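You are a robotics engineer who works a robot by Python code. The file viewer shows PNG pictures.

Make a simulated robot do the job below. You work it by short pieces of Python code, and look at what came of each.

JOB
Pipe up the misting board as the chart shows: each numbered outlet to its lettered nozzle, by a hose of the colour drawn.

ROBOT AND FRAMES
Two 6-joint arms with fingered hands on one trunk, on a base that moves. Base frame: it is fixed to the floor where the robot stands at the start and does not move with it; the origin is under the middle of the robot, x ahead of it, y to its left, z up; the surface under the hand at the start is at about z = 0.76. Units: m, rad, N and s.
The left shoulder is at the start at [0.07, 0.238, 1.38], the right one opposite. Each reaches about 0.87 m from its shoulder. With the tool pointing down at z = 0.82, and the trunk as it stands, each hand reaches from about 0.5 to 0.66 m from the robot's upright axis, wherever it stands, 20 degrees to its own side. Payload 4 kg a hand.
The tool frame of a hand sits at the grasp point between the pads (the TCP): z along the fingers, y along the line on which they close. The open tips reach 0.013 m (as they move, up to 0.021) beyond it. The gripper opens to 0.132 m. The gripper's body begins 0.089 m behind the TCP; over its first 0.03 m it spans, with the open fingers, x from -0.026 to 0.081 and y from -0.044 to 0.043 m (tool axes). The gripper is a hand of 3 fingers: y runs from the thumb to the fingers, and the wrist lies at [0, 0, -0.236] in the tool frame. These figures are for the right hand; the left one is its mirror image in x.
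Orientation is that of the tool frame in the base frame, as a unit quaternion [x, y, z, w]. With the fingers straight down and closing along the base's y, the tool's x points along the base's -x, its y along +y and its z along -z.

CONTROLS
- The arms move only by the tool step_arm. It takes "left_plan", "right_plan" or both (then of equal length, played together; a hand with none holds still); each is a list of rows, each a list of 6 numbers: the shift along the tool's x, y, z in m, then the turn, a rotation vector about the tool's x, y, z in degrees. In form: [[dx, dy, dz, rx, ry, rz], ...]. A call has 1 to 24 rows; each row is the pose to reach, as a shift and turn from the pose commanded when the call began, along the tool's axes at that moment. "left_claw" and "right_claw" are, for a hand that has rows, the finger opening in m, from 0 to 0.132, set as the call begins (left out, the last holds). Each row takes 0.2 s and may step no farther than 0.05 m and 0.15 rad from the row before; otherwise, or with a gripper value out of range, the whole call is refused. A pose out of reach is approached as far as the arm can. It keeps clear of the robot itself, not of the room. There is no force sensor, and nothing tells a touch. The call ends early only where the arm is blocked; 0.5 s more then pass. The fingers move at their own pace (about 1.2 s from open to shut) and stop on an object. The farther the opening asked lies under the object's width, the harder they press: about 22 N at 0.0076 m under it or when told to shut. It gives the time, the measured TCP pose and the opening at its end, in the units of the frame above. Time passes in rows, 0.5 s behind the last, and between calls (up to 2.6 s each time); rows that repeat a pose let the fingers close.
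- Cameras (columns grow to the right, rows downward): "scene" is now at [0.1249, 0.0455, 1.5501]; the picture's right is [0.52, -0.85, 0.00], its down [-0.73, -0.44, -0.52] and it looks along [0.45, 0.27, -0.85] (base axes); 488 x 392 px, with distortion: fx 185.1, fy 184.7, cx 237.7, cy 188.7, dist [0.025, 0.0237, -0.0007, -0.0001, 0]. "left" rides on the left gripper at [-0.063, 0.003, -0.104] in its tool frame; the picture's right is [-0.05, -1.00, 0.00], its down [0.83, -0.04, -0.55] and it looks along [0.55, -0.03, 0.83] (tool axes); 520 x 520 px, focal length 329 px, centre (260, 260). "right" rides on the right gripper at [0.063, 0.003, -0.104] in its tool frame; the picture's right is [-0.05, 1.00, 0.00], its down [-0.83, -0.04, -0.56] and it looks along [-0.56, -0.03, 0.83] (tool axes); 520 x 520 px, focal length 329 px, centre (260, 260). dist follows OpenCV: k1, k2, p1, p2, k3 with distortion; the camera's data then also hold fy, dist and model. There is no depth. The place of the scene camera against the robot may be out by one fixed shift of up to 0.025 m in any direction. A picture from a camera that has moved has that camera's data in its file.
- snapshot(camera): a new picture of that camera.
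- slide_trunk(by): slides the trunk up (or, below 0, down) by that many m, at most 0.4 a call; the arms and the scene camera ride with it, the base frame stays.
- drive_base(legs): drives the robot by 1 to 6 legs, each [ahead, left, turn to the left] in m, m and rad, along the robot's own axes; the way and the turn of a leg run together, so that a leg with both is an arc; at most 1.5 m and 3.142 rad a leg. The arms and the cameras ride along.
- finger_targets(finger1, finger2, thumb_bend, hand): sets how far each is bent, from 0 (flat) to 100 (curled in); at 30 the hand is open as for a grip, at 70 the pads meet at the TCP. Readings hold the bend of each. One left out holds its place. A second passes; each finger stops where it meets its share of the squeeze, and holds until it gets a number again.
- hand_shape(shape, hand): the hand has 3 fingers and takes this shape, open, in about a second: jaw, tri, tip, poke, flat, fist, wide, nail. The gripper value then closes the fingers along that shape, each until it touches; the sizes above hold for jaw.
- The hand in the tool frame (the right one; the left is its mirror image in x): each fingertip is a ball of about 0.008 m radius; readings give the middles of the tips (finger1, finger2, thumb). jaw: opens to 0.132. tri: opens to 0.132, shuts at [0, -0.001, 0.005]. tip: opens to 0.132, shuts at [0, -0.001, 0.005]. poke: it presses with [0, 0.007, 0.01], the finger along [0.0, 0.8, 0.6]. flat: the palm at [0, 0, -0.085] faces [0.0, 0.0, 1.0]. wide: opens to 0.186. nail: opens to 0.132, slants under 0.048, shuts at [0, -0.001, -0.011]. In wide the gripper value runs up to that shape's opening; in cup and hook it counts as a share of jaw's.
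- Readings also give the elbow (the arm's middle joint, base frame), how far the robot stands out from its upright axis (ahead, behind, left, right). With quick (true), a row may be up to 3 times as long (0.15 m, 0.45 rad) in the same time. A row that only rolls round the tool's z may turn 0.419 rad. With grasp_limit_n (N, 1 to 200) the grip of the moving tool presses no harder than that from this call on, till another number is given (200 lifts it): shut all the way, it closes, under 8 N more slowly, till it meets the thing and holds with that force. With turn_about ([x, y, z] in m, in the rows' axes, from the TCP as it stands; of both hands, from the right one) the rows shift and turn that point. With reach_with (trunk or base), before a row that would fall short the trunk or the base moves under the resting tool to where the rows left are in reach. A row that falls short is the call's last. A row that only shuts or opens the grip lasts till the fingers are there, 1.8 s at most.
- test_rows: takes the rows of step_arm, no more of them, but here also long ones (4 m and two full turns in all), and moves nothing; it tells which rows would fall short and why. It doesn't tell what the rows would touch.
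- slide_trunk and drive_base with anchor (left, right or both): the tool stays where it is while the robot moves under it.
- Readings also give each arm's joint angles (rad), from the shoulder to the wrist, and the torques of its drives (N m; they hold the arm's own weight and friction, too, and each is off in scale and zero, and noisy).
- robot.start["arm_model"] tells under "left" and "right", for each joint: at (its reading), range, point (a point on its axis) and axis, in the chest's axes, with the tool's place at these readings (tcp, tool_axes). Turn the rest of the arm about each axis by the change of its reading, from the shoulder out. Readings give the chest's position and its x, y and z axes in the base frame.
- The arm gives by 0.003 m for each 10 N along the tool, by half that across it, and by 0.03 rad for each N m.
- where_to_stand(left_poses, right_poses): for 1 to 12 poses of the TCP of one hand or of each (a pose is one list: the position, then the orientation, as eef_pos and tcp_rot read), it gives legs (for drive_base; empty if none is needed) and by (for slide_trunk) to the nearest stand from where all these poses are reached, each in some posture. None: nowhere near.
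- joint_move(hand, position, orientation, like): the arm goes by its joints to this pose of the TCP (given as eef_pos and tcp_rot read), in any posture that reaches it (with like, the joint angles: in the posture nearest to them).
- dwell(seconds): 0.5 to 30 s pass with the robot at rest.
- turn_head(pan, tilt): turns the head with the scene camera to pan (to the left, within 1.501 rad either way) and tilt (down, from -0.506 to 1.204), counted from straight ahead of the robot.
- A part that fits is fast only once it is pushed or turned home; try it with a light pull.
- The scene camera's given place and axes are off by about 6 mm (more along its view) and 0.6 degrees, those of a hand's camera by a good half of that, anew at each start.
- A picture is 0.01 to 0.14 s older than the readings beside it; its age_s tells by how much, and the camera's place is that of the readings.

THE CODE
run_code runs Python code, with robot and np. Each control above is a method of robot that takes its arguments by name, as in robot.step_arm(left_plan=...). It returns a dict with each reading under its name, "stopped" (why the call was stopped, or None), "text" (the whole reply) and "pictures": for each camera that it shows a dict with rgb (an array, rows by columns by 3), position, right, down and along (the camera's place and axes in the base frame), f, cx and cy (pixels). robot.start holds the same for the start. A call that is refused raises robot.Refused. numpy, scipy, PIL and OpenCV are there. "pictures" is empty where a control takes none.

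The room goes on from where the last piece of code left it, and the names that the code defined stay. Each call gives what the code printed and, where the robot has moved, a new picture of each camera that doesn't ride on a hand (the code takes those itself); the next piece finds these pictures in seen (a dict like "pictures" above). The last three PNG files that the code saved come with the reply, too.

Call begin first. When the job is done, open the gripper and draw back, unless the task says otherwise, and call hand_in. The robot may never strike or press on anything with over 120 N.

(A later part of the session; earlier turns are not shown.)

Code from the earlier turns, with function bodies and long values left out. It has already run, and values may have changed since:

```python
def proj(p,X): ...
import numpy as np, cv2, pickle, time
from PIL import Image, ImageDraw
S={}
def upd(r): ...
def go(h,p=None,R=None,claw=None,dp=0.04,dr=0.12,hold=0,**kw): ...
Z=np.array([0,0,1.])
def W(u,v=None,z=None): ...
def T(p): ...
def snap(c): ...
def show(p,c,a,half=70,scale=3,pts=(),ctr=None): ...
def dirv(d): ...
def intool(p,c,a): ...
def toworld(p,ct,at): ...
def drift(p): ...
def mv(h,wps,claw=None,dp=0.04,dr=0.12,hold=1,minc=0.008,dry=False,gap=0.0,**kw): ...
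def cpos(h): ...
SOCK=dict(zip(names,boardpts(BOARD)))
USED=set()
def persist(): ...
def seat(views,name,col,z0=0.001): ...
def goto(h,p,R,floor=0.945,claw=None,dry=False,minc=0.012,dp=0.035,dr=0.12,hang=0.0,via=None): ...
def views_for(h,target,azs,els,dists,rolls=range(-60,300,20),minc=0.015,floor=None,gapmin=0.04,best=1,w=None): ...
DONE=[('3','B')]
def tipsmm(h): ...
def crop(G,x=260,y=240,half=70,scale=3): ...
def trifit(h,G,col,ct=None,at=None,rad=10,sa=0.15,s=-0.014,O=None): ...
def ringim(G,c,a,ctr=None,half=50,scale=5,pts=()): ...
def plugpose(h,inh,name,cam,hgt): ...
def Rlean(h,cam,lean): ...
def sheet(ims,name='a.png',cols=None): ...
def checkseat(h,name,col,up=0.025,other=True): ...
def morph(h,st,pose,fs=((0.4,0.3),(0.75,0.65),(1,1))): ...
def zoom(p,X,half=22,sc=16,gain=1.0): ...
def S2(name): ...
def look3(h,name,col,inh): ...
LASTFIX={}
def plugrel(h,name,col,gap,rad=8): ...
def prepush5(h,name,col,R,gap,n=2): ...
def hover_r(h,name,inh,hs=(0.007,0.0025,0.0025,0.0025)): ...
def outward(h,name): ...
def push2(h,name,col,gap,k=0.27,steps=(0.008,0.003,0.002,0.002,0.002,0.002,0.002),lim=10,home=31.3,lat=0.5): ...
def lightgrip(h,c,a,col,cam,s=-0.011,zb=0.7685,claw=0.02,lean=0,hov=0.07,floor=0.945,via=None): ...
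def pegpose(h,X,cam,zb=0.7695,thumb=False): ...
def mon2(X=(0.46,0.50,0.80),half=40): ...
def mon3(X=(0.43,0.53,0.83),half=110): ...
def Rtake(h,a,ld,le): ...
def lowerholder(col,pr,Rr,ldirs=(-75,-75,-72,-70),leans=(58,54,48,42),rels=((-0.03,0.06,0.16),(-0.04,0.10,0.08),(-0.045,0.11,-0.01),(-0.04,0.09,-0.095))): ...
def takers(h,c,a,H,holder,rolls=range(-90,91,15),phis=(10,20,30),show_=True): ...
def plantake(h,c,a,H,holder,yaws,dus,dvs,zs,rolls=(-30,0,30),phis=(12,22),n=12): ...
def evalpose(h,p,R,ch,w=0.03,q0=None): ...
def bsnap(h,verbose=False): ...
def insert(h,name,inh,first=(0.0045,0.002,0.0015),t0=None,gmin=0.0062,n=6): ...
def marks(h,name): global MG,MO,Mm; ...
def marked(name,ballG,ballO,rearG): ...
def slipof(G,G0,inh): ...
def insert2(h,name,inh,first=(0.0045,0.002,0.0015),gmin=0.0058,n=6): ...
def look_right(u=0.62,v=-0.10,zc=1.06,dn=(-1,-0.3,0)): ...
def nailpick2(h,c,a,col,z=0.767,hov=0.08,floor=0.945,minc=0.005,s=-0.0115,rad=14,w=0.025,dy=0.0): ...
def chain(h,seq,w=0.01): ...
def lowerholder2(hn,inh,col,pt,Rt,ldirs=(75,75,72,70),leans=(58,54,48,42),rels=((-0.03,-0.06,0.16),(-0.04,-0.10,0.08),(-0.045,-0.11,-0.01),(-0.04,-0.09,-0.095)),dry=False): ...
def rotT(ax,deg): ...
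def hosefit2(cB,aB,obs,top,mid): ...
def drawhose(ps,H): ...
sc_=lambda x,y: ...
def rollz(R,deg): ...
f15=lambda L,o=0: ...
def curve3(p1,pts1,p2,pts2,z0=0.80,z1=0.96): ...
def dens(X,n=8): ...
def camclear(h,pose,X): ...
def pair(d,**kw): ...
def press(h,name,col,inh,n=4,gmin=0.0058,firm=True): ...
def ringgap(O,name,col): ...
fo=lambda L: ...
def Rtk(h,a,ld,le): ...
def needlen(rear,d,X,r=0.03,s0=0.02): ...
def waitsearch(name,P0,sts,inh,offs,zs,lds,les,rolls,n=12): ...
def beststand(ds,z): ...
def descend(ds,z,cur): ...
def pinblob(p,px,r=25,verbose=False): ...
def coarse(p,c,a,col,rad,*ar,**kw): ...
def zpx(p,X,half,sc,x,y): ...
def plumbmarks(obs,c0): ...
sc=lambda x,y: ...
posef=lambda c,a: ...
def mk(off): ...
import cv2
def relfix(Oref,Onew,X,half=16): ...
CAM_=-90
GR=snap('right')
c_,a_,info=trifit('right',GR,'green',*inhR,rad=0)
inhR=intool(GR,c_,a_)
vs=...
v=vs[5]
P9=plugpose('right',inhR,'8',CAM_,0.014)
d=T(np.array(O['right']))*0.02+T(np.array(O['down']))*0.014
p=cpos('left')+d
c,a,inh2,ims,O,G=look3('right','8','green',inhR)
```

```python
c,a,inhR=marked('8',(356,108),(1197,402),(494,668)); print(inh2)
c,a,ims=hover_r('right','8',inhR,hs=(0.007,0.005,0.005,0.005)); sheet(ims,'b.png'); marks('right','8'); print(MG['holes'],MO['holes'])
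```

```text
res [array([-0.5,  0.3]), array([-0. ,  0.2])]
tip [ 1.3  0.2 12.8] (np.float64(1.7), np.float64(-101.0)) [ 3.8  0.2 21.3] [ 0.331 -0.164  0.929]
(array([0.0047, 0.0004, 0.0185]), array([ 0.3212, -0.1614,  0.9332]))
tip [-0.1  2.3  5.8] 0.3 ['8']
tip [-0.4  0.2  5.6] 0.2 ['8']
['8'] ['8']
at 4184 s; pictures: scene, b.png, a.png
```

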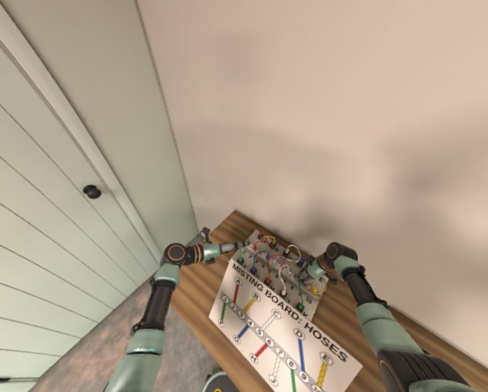

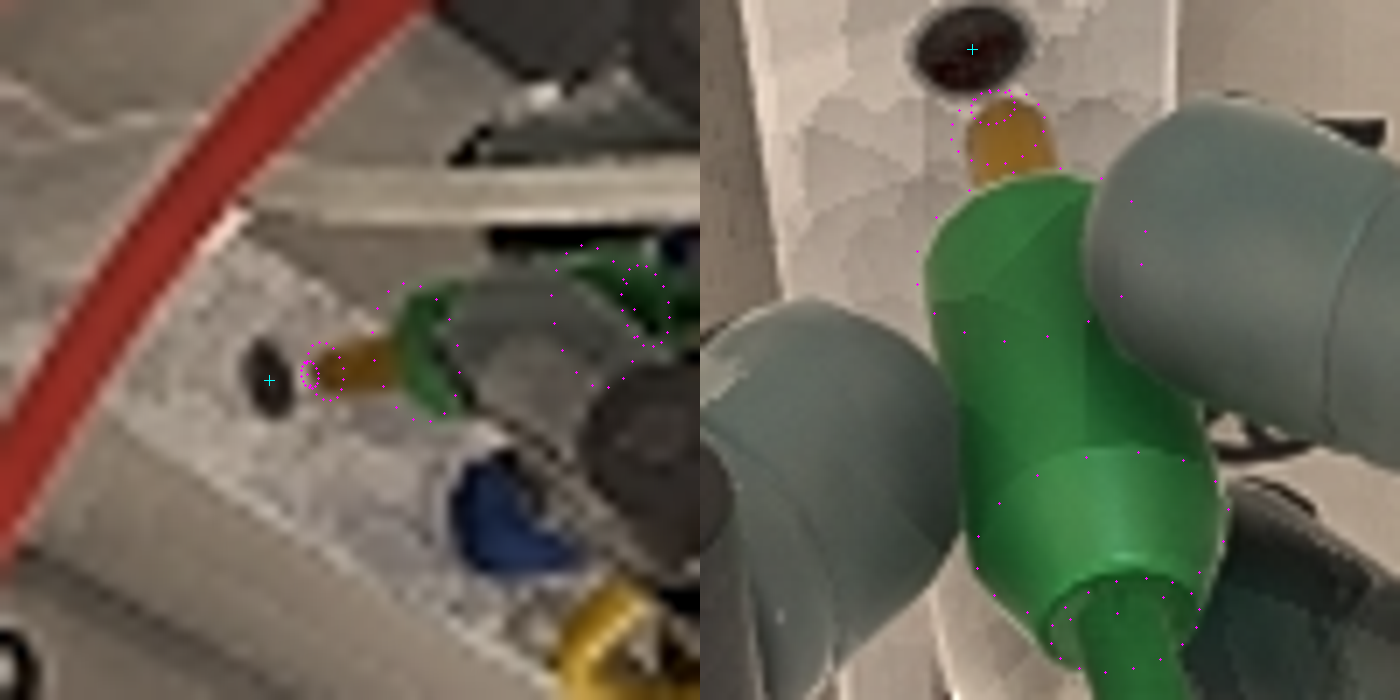

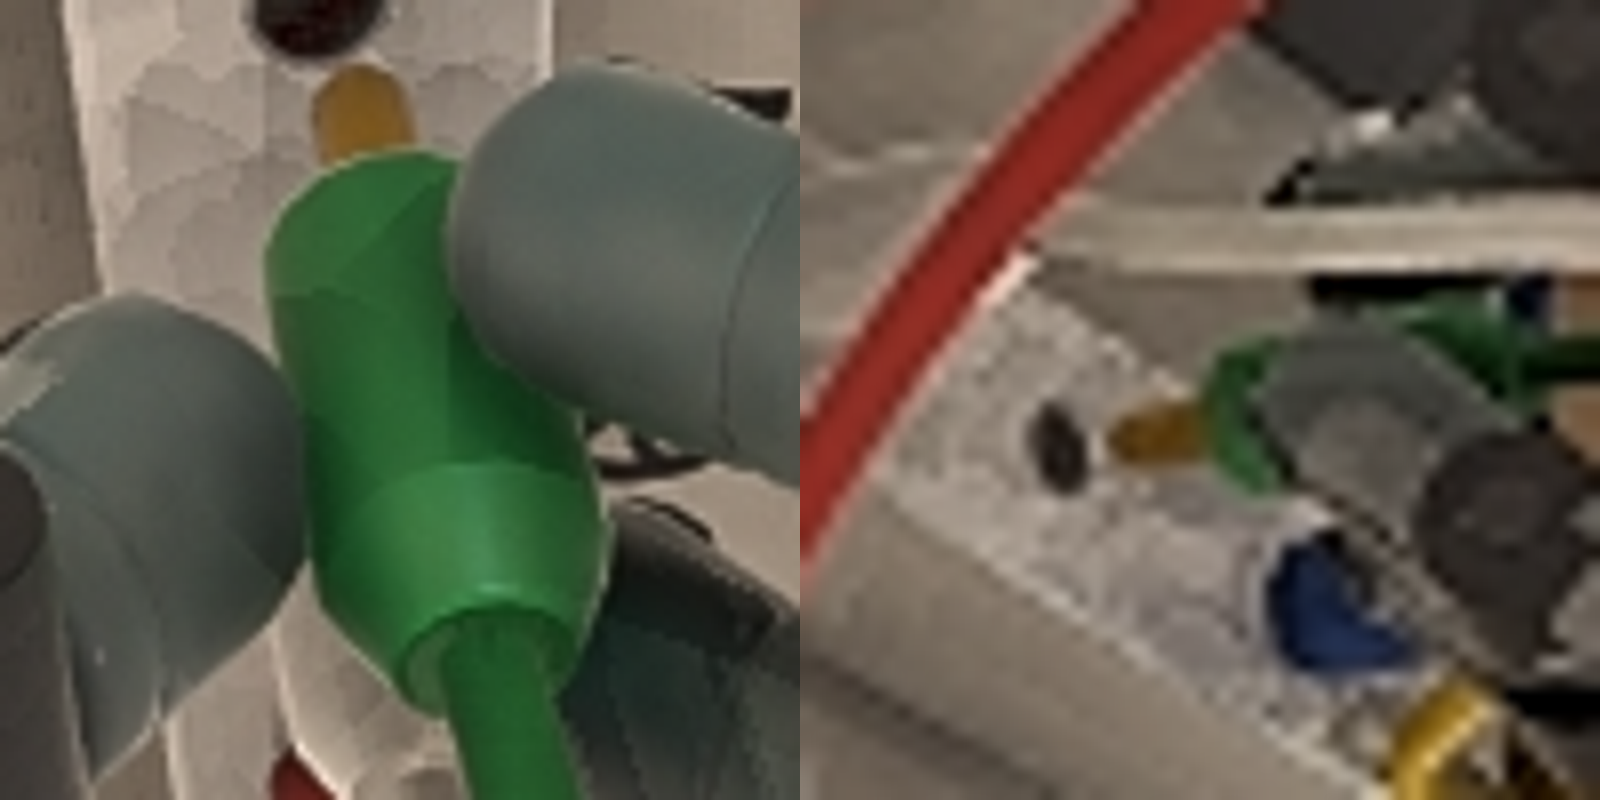

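```python
c,a,inh3=marked('8',(360,109),(1146,438),(490,668)); inhR=(0.5*(inhR[0]+inh3[0]),inh3[1]); c,a=toworld(MG,*inhR); e=c+0.0138*a-SOCK['8']; print(e*1000)
G5,O5=MG,MO
mv('right',[(cpos('right')-e+[0,0,0.002],None)],dp=0.002,hold=3,minc=0.003)
G=snap('right'); O=snap('left'); O2,d,q=relfix(O5,O,SOCK['8']+[-0.02,0.012,-0.008],half=12); print(d,q)
m=proj(O2,W(SOCK['8']))[0]; ims=[ringim(O2,*toworld(G,*inhR),ctr=SOCK['8']+[0,0,0.008],half=22,scale=16,pts=[SOCK['8']]),crop(G,260,215,44,8)]; sheet(ims); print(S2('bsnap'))
```

```text
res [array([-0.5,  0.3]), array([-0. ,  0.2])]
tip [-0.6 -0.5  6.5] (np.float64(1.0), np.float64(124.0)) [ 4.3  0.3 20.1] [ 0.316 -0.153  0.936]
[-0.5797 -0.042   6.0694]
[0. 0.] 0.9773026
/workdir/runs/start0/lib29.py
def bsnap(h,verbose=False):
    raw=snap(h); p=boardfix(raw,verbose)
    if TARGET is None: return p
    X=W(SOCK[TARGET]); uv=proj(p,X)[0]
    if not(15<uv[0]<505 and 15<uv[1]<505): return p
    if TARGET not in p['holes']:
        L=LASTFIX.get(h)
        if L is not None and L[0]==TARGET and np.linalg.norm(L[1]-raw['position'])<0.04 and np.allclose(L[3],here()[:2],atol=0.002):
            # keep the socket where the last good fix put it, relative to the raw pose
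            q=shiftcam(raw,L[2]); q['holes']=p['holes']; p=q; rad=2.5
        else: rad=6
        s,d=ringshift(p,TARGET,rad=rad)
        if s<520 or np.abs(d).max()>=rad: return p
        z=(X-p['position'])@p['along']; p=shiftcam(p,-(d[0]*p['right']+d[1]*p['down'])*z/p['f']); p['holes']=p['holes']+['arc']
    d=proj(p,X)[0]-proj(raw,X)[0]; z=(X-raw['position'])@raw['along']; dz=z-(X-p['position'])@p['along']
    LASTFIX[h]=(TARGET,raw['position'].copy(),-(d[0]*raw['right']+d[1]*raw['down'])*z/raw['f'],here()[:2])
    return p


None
at 4185 s; pictures: scene, a.png
```

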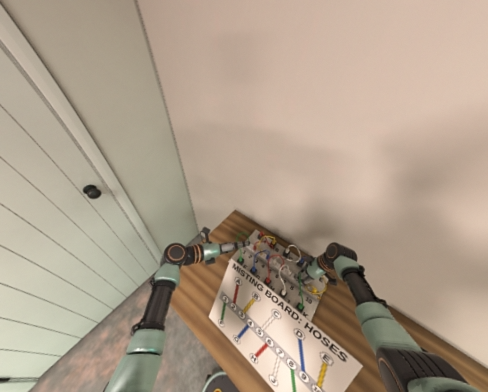

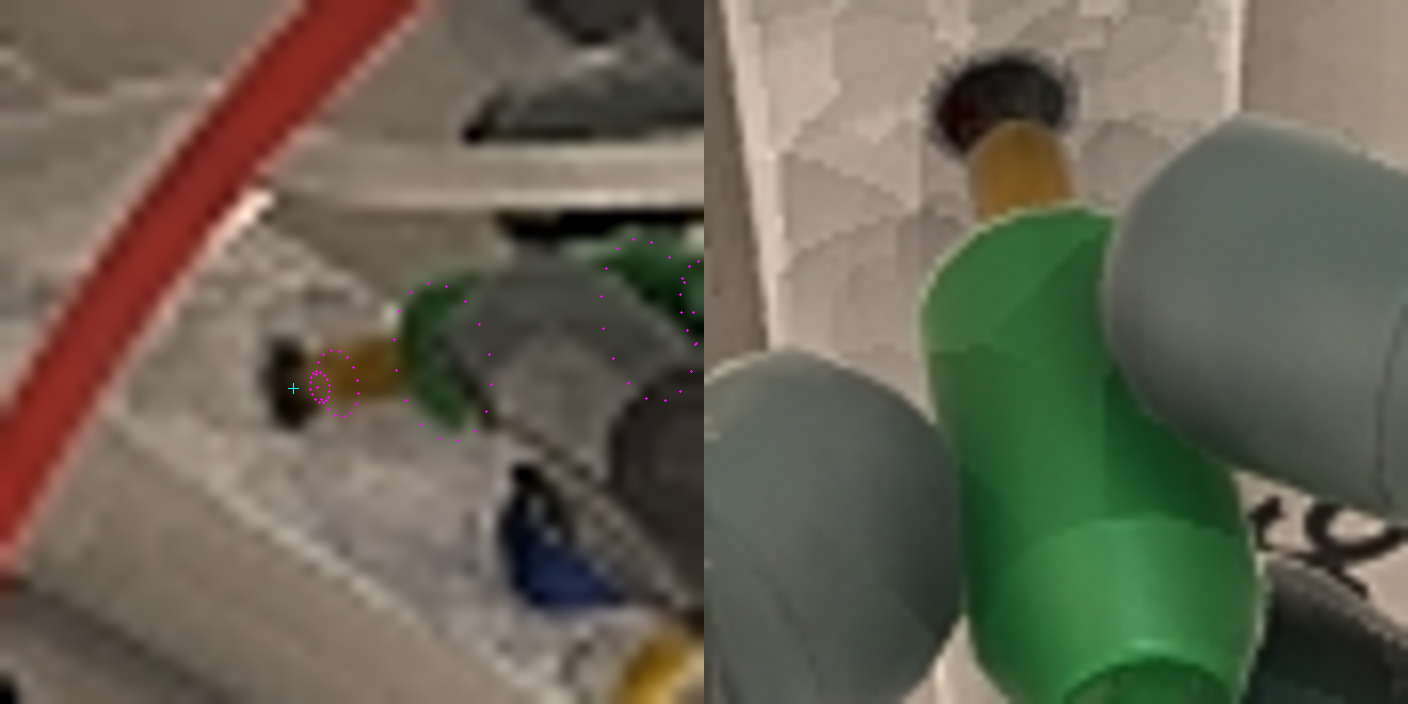

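```python
mv('right',[(cpos('right')+[0,0.0007,0],None)],dp=0.002,hold=2,minc=0.003); USED.add('8')
G=bsnap('right'); c,a=toworld(G,*inhR); print(G['holes'],(c+0.0138*a-SOCK['8'])*1000); im0=[crop(G,260,215,48,4)]
g,ims=insert2('right','8',inhR,first=(0.004,0.002,0.0015),gmin=0.0052); sheet(im0+ims,cols=5)
```

```text
[] [-2.0275  0.7595  1.4677]
gap 15.0 (0.68) rigid [-0.7 -0.  13.2] tq 6.01 [ 10.7   9.8 -12.2] []
    slip 0.0 side 0.0 px (0.99) -> gap 13.2
gap 14.0 (0.67) rigid [ 0.3 -0.7 10.8] tq 5.6 [ 10.7   9.8 -11.6] []
    slip 0.6 side -0.3 px (0.98) -> gap 11.4
gap 12.6 (0.68) rigid [0.2 0.1 9.4] tq 5.14 [ 10.7   9.1 -11.6] []
    slip 1.4 side -0.7 px (0.97) -> gap 10.8
firm [[12.6, 9.3, 4.5], [-11.9, 7.9, 4.7], [-0.5, -9.5, 4.3]]
gap 12.4 (0.68) rigid [-0.8 -0.7  7.2] tq 4.91 [  9.3   7.9 -10.2] []
    slip 1.4 side 2.0 px (0.95) -> gap 8.6
gap 11.4 (0.68) rigid [-0.7 -0.9  7. ] tq 4.57 [ 10.2   8.8 -10.2] []
    slip 1.6 side 2.3 px (0.94) -> gap 8.6
gap 8.6 (0.65) rigid [-0.   0.3  4.8] tq 5.06 [ 10.2   8.8 -10.2] []
    slip 1.7 side 2.3 px (0.94) -> gap 6.6
gap 7.6 (0.64) rigid [0.  0.4 3.6] tq 4.12 [ 10.2   8.8 -10.2] []
    slip 2.2 side 2.7 px (0.95) -> gap 5.8
gap 9.2 (0.62) rigid [0.2 0.3 3.4] tq 3.63 [ 10.2   8.8 -10.2] []
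    slip 2.4 side 3.0 px (0.95) -> gap 5.8
gap 9.2 (0.58) rigid [ 0.2 -0.4  2.3] tq 2.9 [10.2  8.8 -9.1] []
    slip 3.0 side 4.3 px (0.95) -> gap 5.3
at 4194 s; pictures: scene, a.png
```

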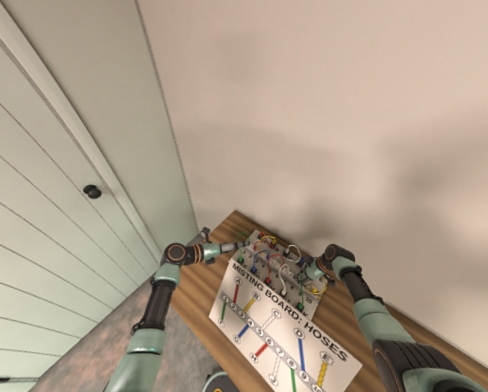

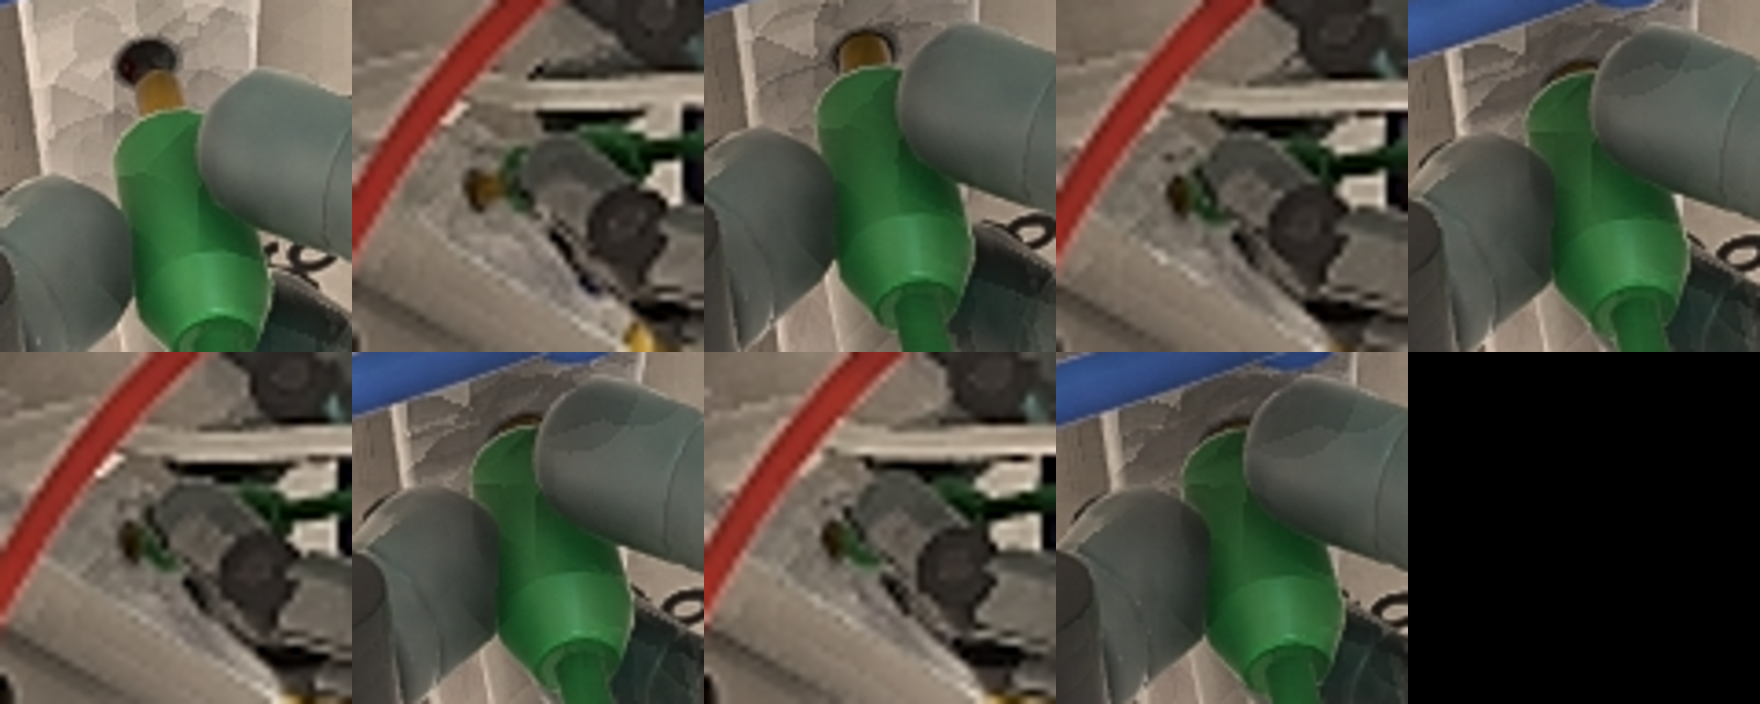

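```python
mv('right',[(cpos('right')+[0,0,0.002],None)],dp=0.002,hold=1,minc=0.003); go('right',claw=0.021,hold=2,grasp_limit_n=200)
mv('right',[(cpos('right')+[0,0,0.016],None)],dp=0.006,hold=2,minc=0.003); G=snap('right'); im0=[crop(G,260,220,130,1.5)]; sheet(im0)
im0+=prepush5('right','8','green',Rlean('right',-92,0),0.0056); O=bsnap('left'); im0+=[zoom(O,SOCK['8']+[0,0,0.03],half=32,sc=6)]; sheet(im0)
```

```text
off [-1.6  0.   0.7] 29.5
off [-0.2  1.2 -1.9] 36.8
off [-0.3 -1.3  1.4] 34.3
tips [[11.8, 4.4, 3.7], [-12.6, 7.2, 4.0], [0.2, -7.3, 4.0]]
at 4204 s; pictures: scene, a.png
```

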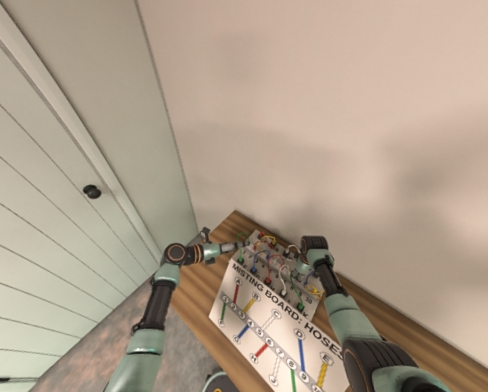

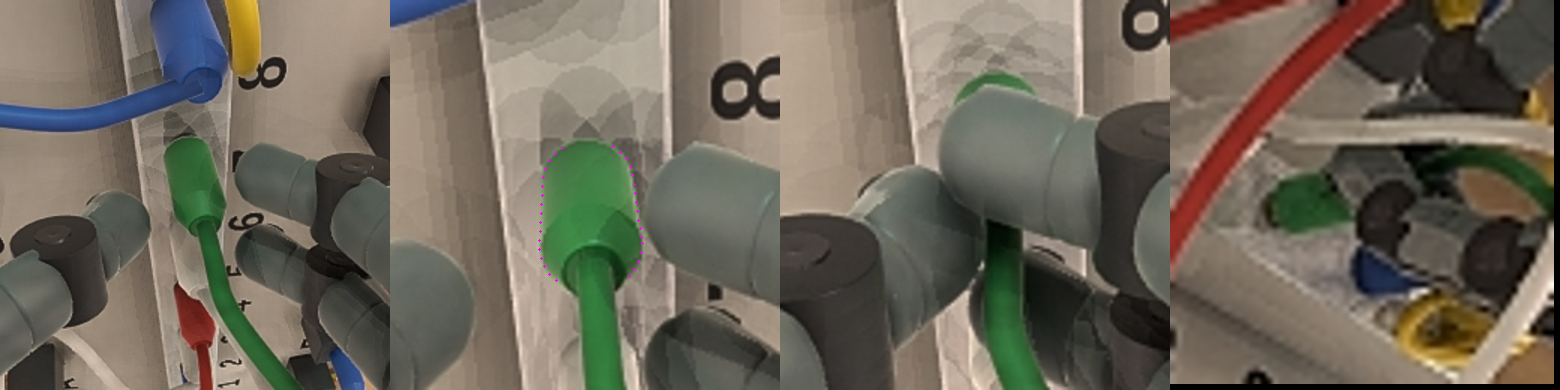

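```python
ims=push2('right','8','green',0.0056,k=0.3,steps=(0.008,0.003,0.002,0.002,0.002,0.002,0.0015,0.0015),home=30.6); im,G,O=checkseat('right','8','green',up=0.008); sheet(ims+[i.resize((384,384)) for i in im],cols=4)
```

```text
tool [ 0.7 -0.2 37.1] defl [1.4 0.4 1.3] dtq 1.7 [ 2.  5. -8.] gap 7.3 [8]
 tool [ 0.8 -0.6 36.1] defl [2.6 0.4 3.3] dtq 4.6 [ 3.  5. -8.] gap 6.4 [7]
 tool [-1.5 -0.2 37.5] defl [1.1 0.8 6.7] dtq 6.3 [ 2.  5. -8.] gap 7.9 [6]
 tool [ 0.6 -0.6 37.5] defl [2.9 0.7 8.8] dtq 8.0 [ 4.  6. -7.] gap 7.2 [7]
 tool [ 1.  -0.5 36.5] defl [4.1 0.8 9.7] dtq 10.4 [ 4.  6. -7.] gap 8.9 [7]
 tool [ 0.6 -0.2 34. ] defl [4.7 1.3 9.3] dtq 11.2 [ 3.  6. -7.] gap 14.8 [4]
 tool [ 0.2 -1.  33.7] defl [ 4.9  0.6 10.5] dtq 12.6 [ 2.  4. -9.] gap 6.6 [6]
seat right [-0.5  0.1  5.5] [49]
seat left [0.4 0.1 6.9] [14]
at 4216 s; pictures: scene, a.png
```

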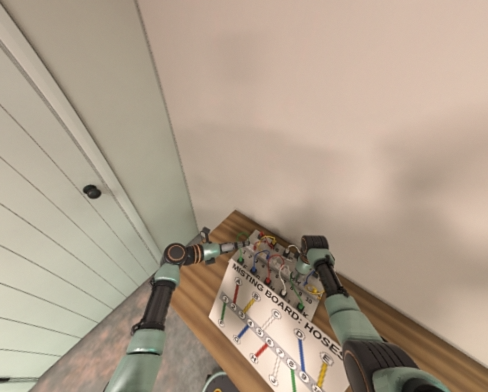

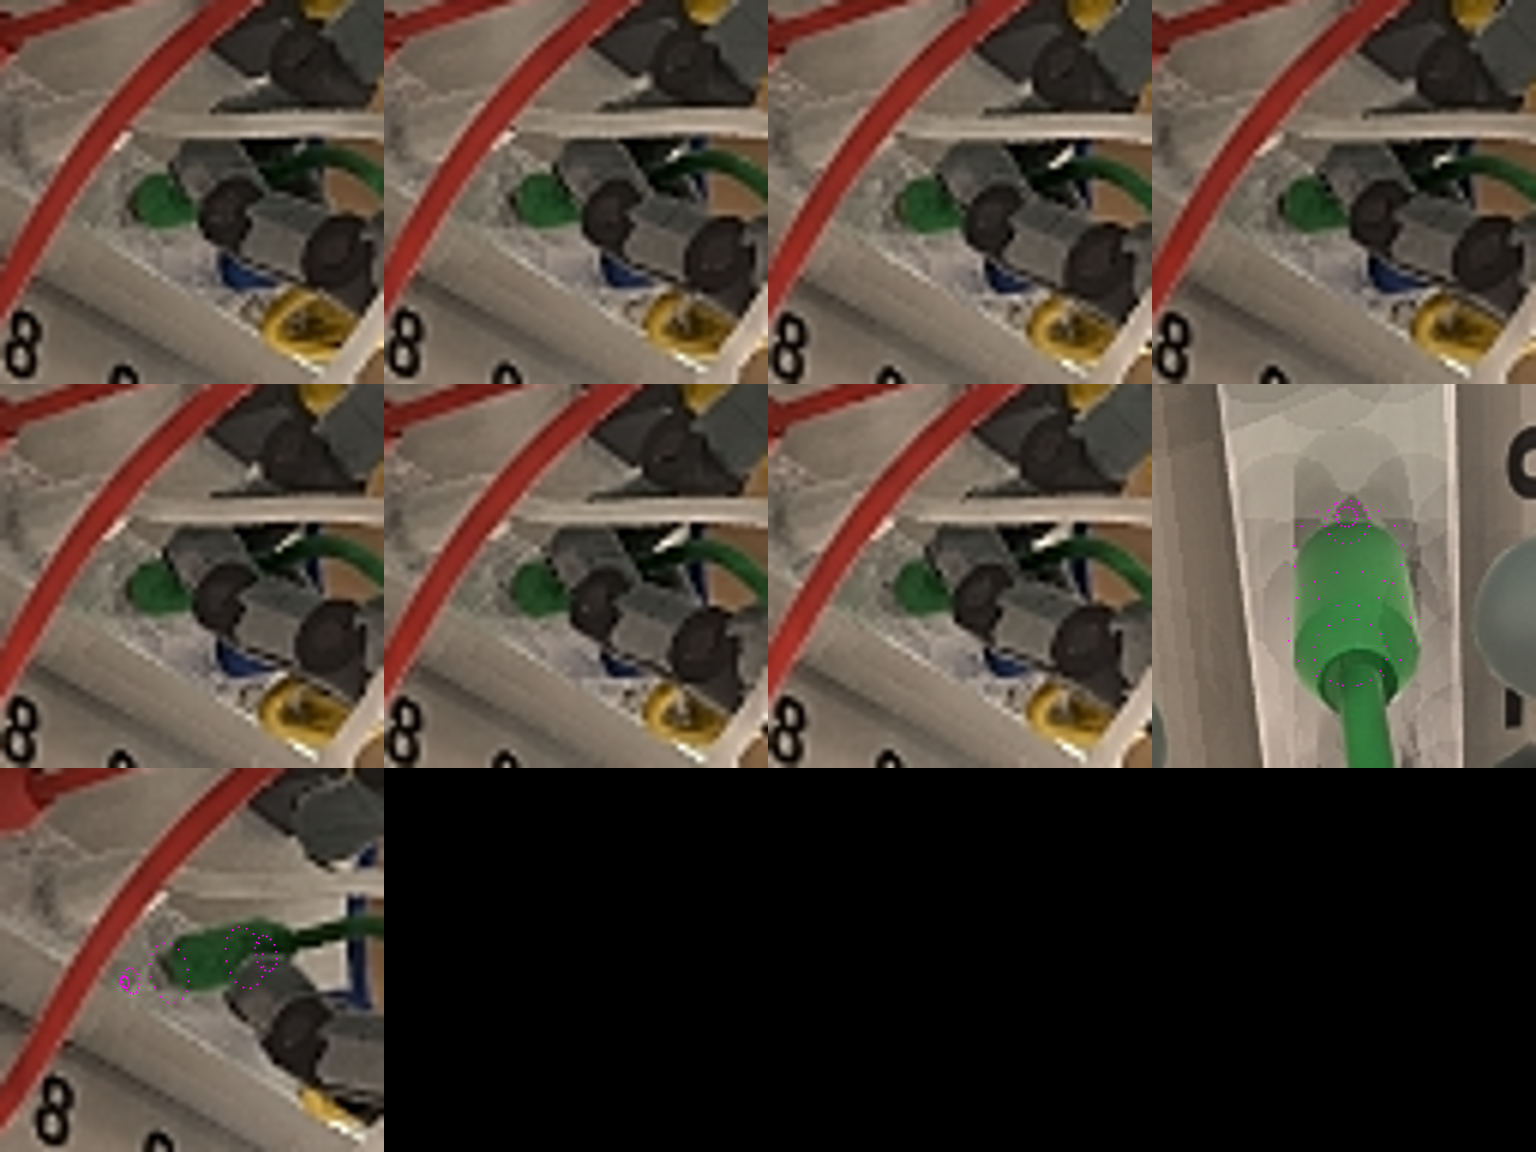

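```python
def avgrel(h,name,col,R,gap,n=4,hgt=0.035):
    tcp=SOCK[name]+[0,0,gap+hgt]-T(R@np.array([0,0.004,0.0045])); es=[]; p=cpos(h).copy()
    for k in range(n):
        if k: mv(h,[(p+[0,0,0.003],None),(p,None)],dp=0.003,hold=2,minc=0.003)
        t,c,a,info,G=plugrel(h,name,col,gap); es.append(tcp-t); print('  off',(es[-1]*1000).round(1),'t-cmd',(drift(G)*1000).round(1),'plug',((c-SOCK[name])*1000).round(1),a.round(3),info['score'],proj(G,W(c-0.028*a))[0].round(1))
    return np.mean(es,0),G,c,a
R=Rlean('right',-92,0); tcp=SOCK['8']+[0,0,0.0056+0.036]-T(R@np.array([0,0.004,0.0045])); print(cpos('right')-tcp)
go('right',claw=0.022,hold=0); mv('right',[(np.r_[cpos('right')[:2],tcp[2]],R)],dp=0.004,hold=2,minc=0.003)
e,G,c,a=avgrel('right','8','green',R,0.0056,hgt=0.036); print(e*1000); O=snap('left'); O2,d,q=relfix(O5,O,SOCK['8']+[-0.02,0.012,-0.008],half=12); print(d,q)
sheet([show(G,c,a,50,6),ringim(O2,SOCK['8']+[0,0,0.0056],-Z,half=25,scale=12,pts=[SOCK['8']])])
```

```text
[-0.0018  0.0012  0.0017]
  off [ 0.6 -1.9  1.4] t-cmd [ 0.   0.8 -1.4] plug [-1.2  0.2  5.5] [ 0.002  0.003 -1.   ] 38.5 [266.2 223.3]
  off [ 0.1 -1.4  0.6] t-cmd [ 0.7  0.  -0.6] plug [-1.  -0.2  5.5] [ 0.001  0.003 -1.   ] 37.4 [267.4 223.2]
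  off [ 0.2 -2.1  0.5] t-cmd [ 0.9  2.5 -0.5] plug [-0.7  1.6  5.5] [ 0.002  0.004 -1.   ] 37.5 [267.1 221.5]
  off [ 0.3 -0.9 -0. ] t-cmd [ 0.6 -0.2  0. ] plug [-1.   0.1  5.5] [ 0.001  0.004 -1.   ] 38.3 [267.  223.7]
[ 0.3024 -1.5738  0.6182]
[ 1.   -0.75] 0.8878428
at 4221 s; pictures: scene, a.png
```

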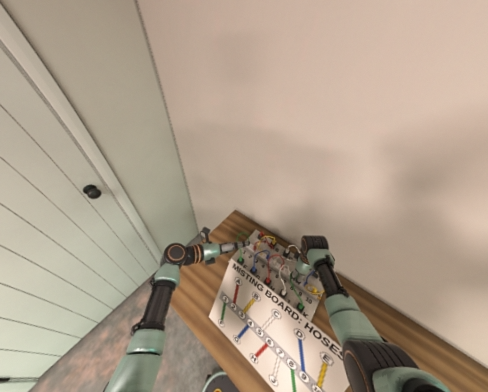

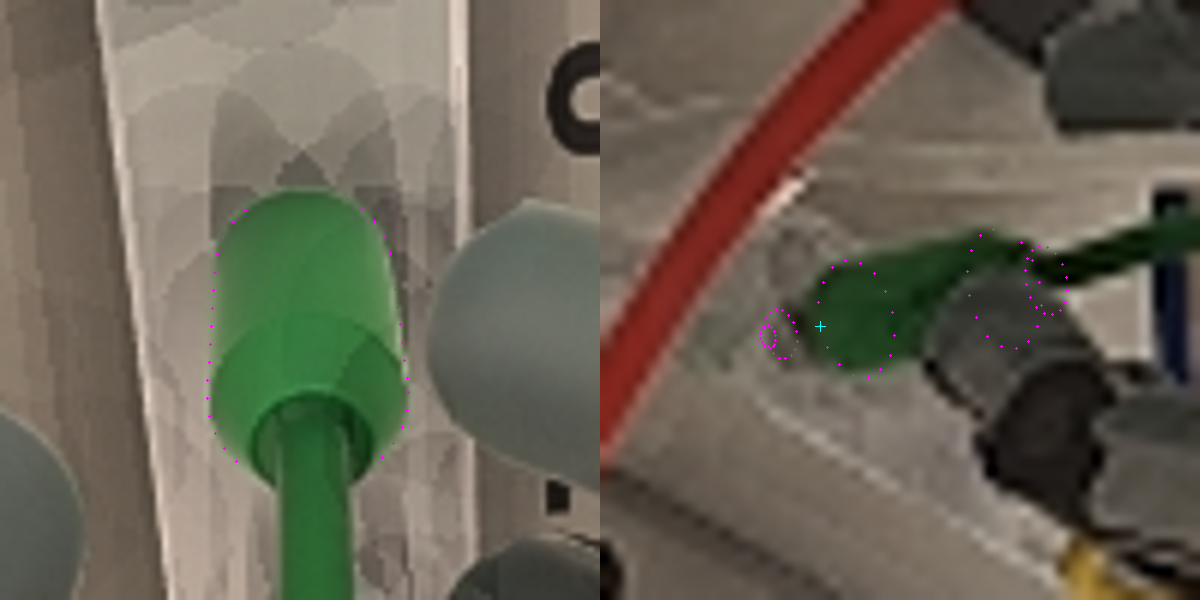

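```python
def same(Oref,Onew,box):
    g0=cv2.cvtColor(Oref['rgb'],cv2.COLOR_RGB2GRAY).astype(np.float32)[box[1]:box[3],box[0]:box[2]]; g1=cv2.cvtColor(Onew['rgb'],cv2.COLOR_RGB2GRAY).astype(np.float32)[box[1]:box[3],box[0]:box[2]]
    M=np.eye(2,3,dtype=np.float32); cc,M=cv2.findTransformECC(g0,g1,M,cv2.MOTION_TRANSLATION); o=dict(Oref); o['rgb']=Onew['rgb']; o['cx']=Oref['cx']+M[0,2]; o['cy']=Oref['cy']+M[1,2]; return o,M[:,2],cc
m=proj(O5,W(SOCK['8']))[0]; print(m)
BOX=(int(m[0])-75,int(m[1])-5,int(m[0])-12,int(m[1])+60)
O2,d,q=same(O5,O,BOX); print(d,q); cs,n=seat([O2],'8','green',0.005); print((cs-SOCK['8'])*1000,n)
sheet([ringim(O5,SOCK['8']+[0,0,0.004],-Z,half=22,scale=12,pts=[SOCK['8']]),ringim(O2,SOCK['8']+[0,0,0.0056],-Z,half=22,scale=12,pts=[SOCK['8']]),ringim(O2,SOCK['8']+[0,0,0.0035],-Z,half=22,scale=12,pts=[SOCK['8']])])
```

```text
[237.7403 250.6471]
[0.097  0.0073] 0.9965751282362556
[0.0166 0.009  5.2495] [12]
at 4221 s; pictures: a.png
```

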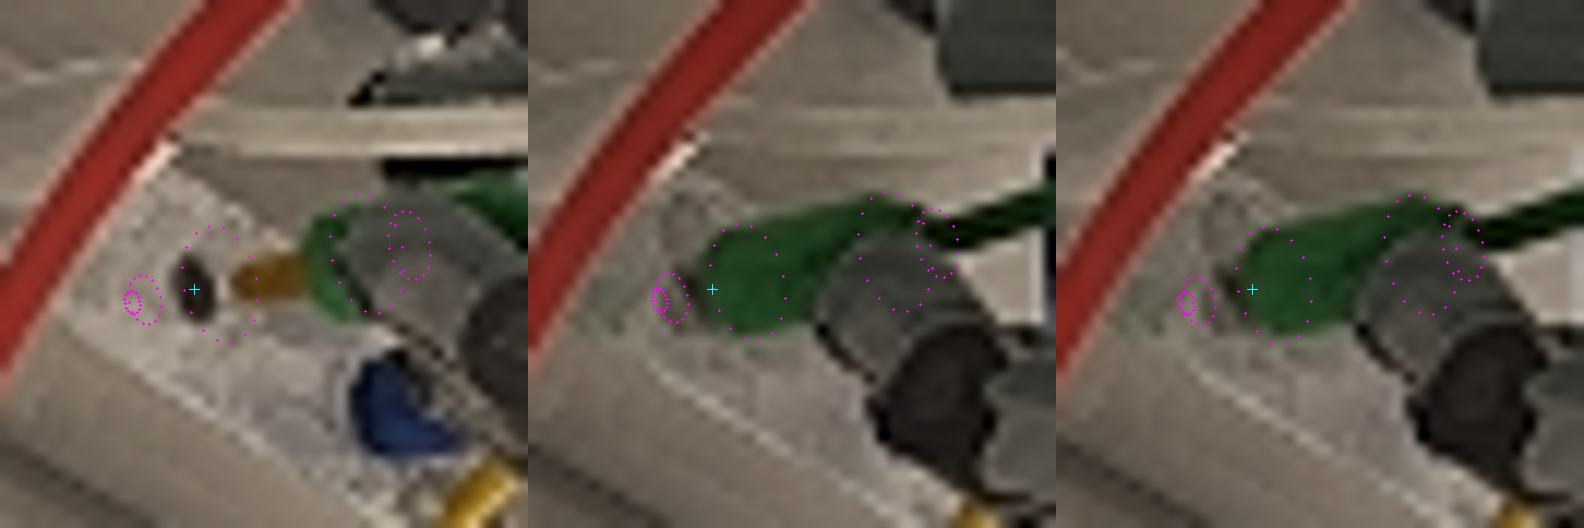

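```python
mv('right',[(cpos('right')+[0.0003,-0.0013,0],None)],dp=0.002,hold=2,minc=0.003)
upd(robot.finger_targets(finger1=71,finger2=71,thumb_bend=71,hand='right')); upd(robot.dwell(seconds=0.5)); print('tips',tipsmm('right')); ims=[crop(snap('right'),260,225,64,3)]
h='right'; ff=-0.3*outward(h,'8'); p0=cpos(h).copy(); tq0=S[h+'_joint torques'][0]; print(ff,(p0-SOCK['8'])*1000)
def rep(tag):
    G=snap(h); t=(T(G['tool'][0])-SOCK['8'])*1000; O2=same(O5,snap('left'),BOX)[0]
    print(tag,'tool',(t-(p0-SOCK['8'])*1000*[1,1,0]).round(1),'cmd z %.1f'%((cpos(h)-SOCK['8'])[2]*1000),'dtq %.1f'%(tq0-S[h+'_joint torques'][0]),(np.array(S[h+'_fingertips'])[:,1]*1000).round()); ims.append(ringim(O2,SOCK['8'],-Z,ctr=SOCK['8']+[0,0,0.012],half=16,scale=12)); return t[2]
def at(dz,dx=0,dy=0):
    load=max(0,dz-0.007); return p0+np.r_[ff*load,-dz]+[dx,dy,0]
for dz in (0.009,0.013):
    mv(h,[(at(dz),None)],dp=0.002,hold=2,minc=0.003,tol=0.02); z=rep('down')
dz=0.0145
for dx,dy in ((-0.0012,0),(0,-0.001),(0.001,0),(0,0.001),(-0.0012,0)):
    if z<33: break
    mv(h,[(at(dz,dx,dy),None)],dp=0.002,hold=2,minc=0.003,tol=0.02); z=rep((dx,dy))
sheet(ims,cols=4)
```

```text
tips [[12.8, 6.2, 3.5], [-11.7, 5.5, 4.0], [0.7, -8.1, 2.4]]
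[-0.2389 -0.1815] [ 2.4867 -0.2251 46.1   ]
down tool [ 1.7  0.2 38.8] cmd z 37.1 dtq 2.8 [ 7.  7. -7.]
down tool [ 1.2  0.1 39.2] cmd z 33.1 dtq 5.8 [ 8.  6. -7.]
(-0.0012, 0) tool [-0.   0.8 35.5] cmd z 31.6 dtq 6.6 [ 7.  6. -7.]
(0, -0.001) tool [ 1.6  1.3 36. ] cmd z 31.6 dtq 5.5 [ 7.  7. -7.]
(0.001, 0) tool [ 0.5  0.  35.6] cmd z 31.6 dtq 4.5 [ 7.  6. -7.]
(0, 0.001) tool [ 1.1  0.1 35.3] cmd z 31.6 dtq 3.8 [ 4.  5. -8.]
(-0.0012, 0) tool [-0.7  0.1 35.9] cmd z 31.6 dtq 4.9 [ 4.  5. -8.]
at 4231 s; pictures: scene, a.png
```

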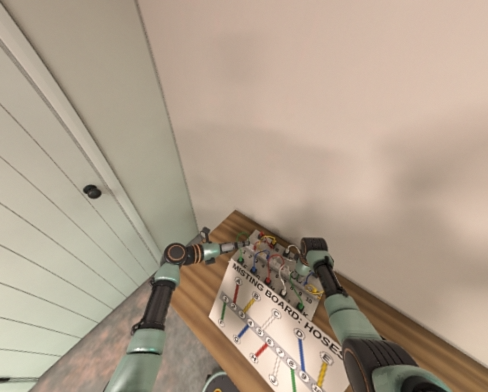

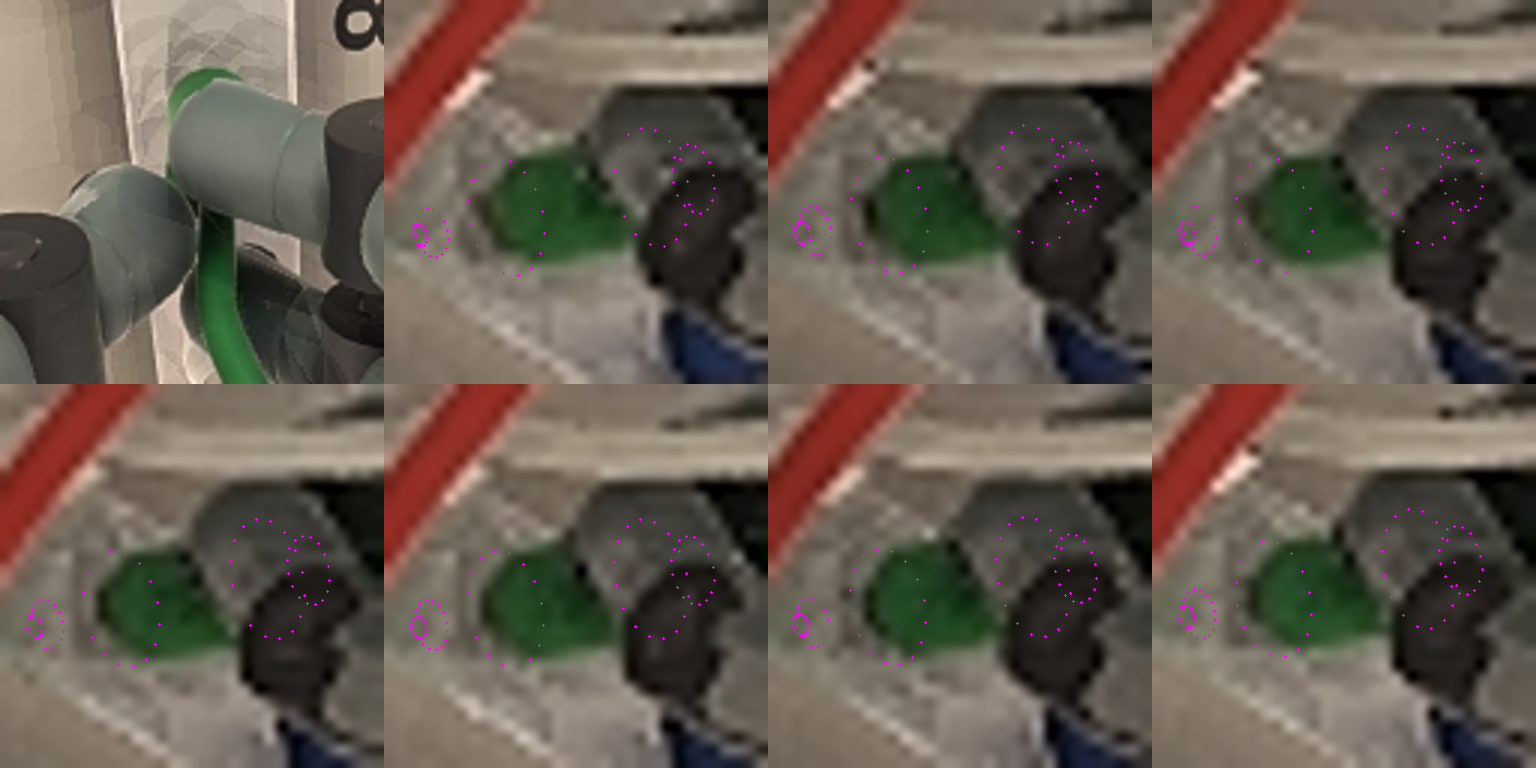

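```python
ims=[]
for dz,dx,dy in ((0.0165,-0.0005,0),(0.018,-0.001,-0.0005),(0.019,0,0),(0.0195,-0.001,0.0005),(0.02,-0.0005,-0.001),(0.0205,0.0005,0),(0.021,-0.001,0)):
    mv(h,[(at(dz,dx,dy),None)],dp=0.002,hold=2,minc=0.003,tol=0.02); z=rep((dz,dx,dy))
    if z<32.6: break
sheet(ims,cols=4)
```

```text
(0.0165, -0.0005, 0) tool [-0.9 -0.  35.5] cmd z 29.6 dtq 6.3 [ 4.  5. -8.]
(0.018, -0.001, -0.0005) tool [-1.  -0.3 33.3] cmd z 28.1 dtq 6.5 [ 4.  5. -8.]
(0.019, 0, 0) tool [-0.4  0.2 32.3] cmd z 27.1 dtq 5.7 [ 4.  5. -8.]
at 4234 s; pictures: scene, a.png
```

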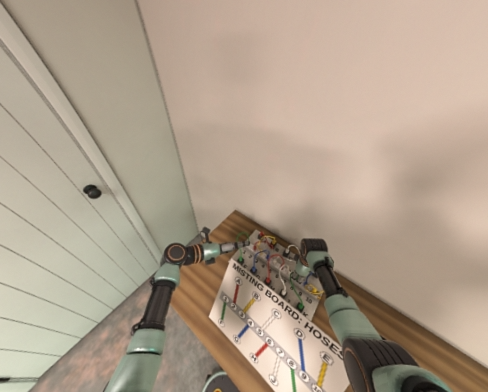

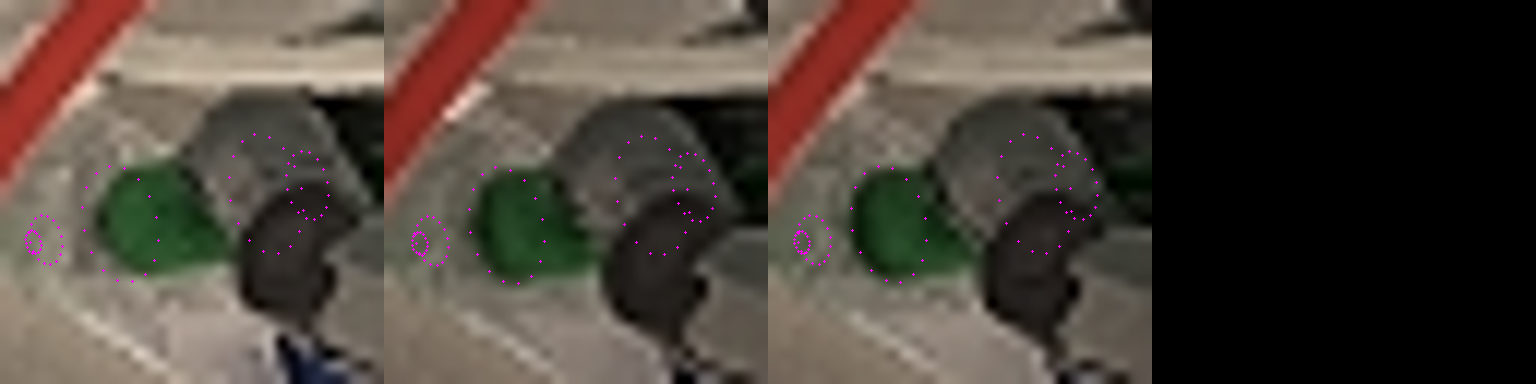

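```python
ims=[]
for dz,dx,dy in ((0.0205,0.0003,0.0003),(0.0215,0.0003,0)):
    mv(h,[(at(dz,dx,dy),None)],dp=0.002,hold=2,minc=0.003,tol=0.02); z=rep((dz,dx,dy))
mv(h,[(at(0.012),None),(p0+[0,0,-0.005],None)],dp=0.004,hold=0,minc=0.003,tol=0.02); go(h,claw=0.03,hold=2); mv(h,[(cpos(h)+[0,0,0.008],None)],dp=0.008,hold=2,minc=0.003)
G=snap('right'); O2=same(O5,snap('left'),BOX)[0]; print((seat([O2],'8','green',0.001)[0]-SOCK['8'])*1000,(seat([G],'8','green',0.001)[0]-SOCK['8'])*1000)
sheet(ims+[ringim(O2,SOCK['8'],-Z,half=19,scale=10),ringim(G,SOCK['8'],-Z,half=48,scale=4)],cols=4)
```

```text
(0.0205, 0.0003, 0.0003) tool [-0.2  0.3 32.1] cmd z 25.6 dtq 6.1 [ 4.  5. -8.]
(0.0215, 0.0003, 0) tool [-0.1  0.4 32. ] cmd z 24.6 dtq 8.1 [ 4.  5. -8.]
[ 0.0285  0.0142 -2.7967] [-1.6999 -0.0046 -2.5358]
at 4239 s; pictures: scene, a.png
```

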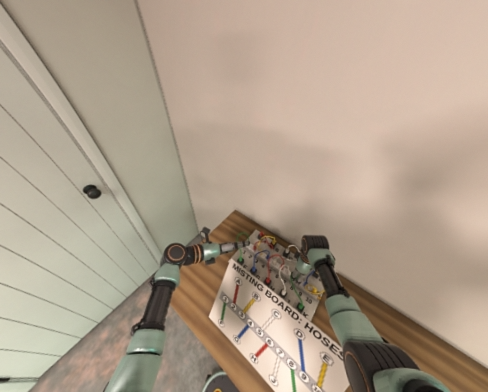

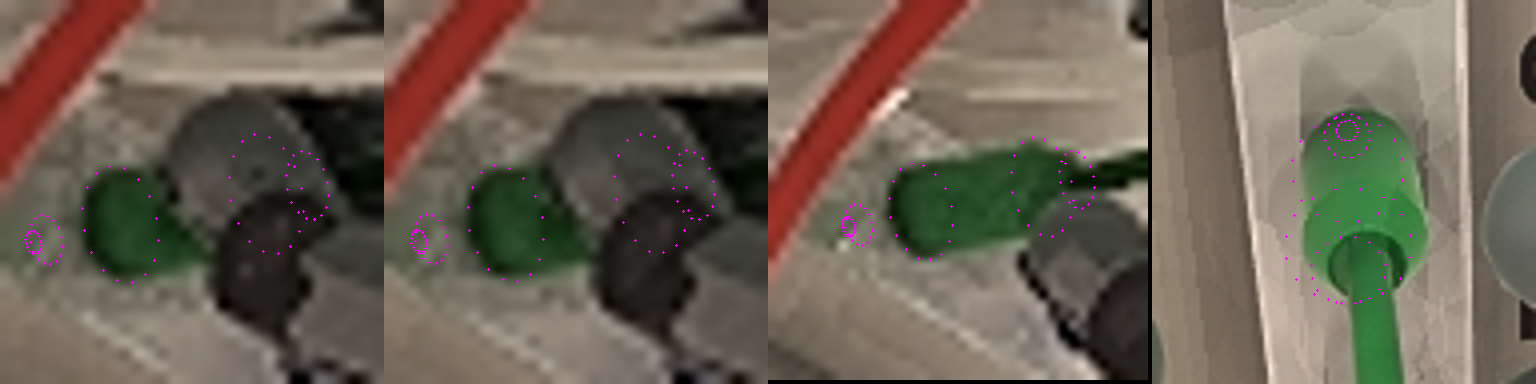

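```python
DONE.append(('8','K')); persist()
go('right',claw=0.036,hold=0); p=cpos('right'); d=dirv(-86)
mv('right',[(p+d*0.02+[0,0,0.025],Rlean('right',-92,-6)),(p+d*0.045+[0,0,0.07],Rlean('right',-94,-12)),(p+d*0.08+[0.005,0,0.14],Rlean('right',-98,-18))],dp=0.012,hold=2,minc=0.003); go('right',claw=0.11,hold=3); O=snap('left'); G=snap('right')
sheet([Image.fromarray(O['rgb']).resize((780,780)),Image.fromarray(G['rgb']).resize((780,780))],cols=2); print(DONE)
```

```text
[('3', 'B'), ('2', 'A'), ('1', 'F'), ('4', 'G'), ('5', 'C'), ('9', 'D'), ('10', 'E'), ('6', 'H'), ('7', 'J'), ('8', 'K')]
at 4245 s; pictures: scene, a.png
```

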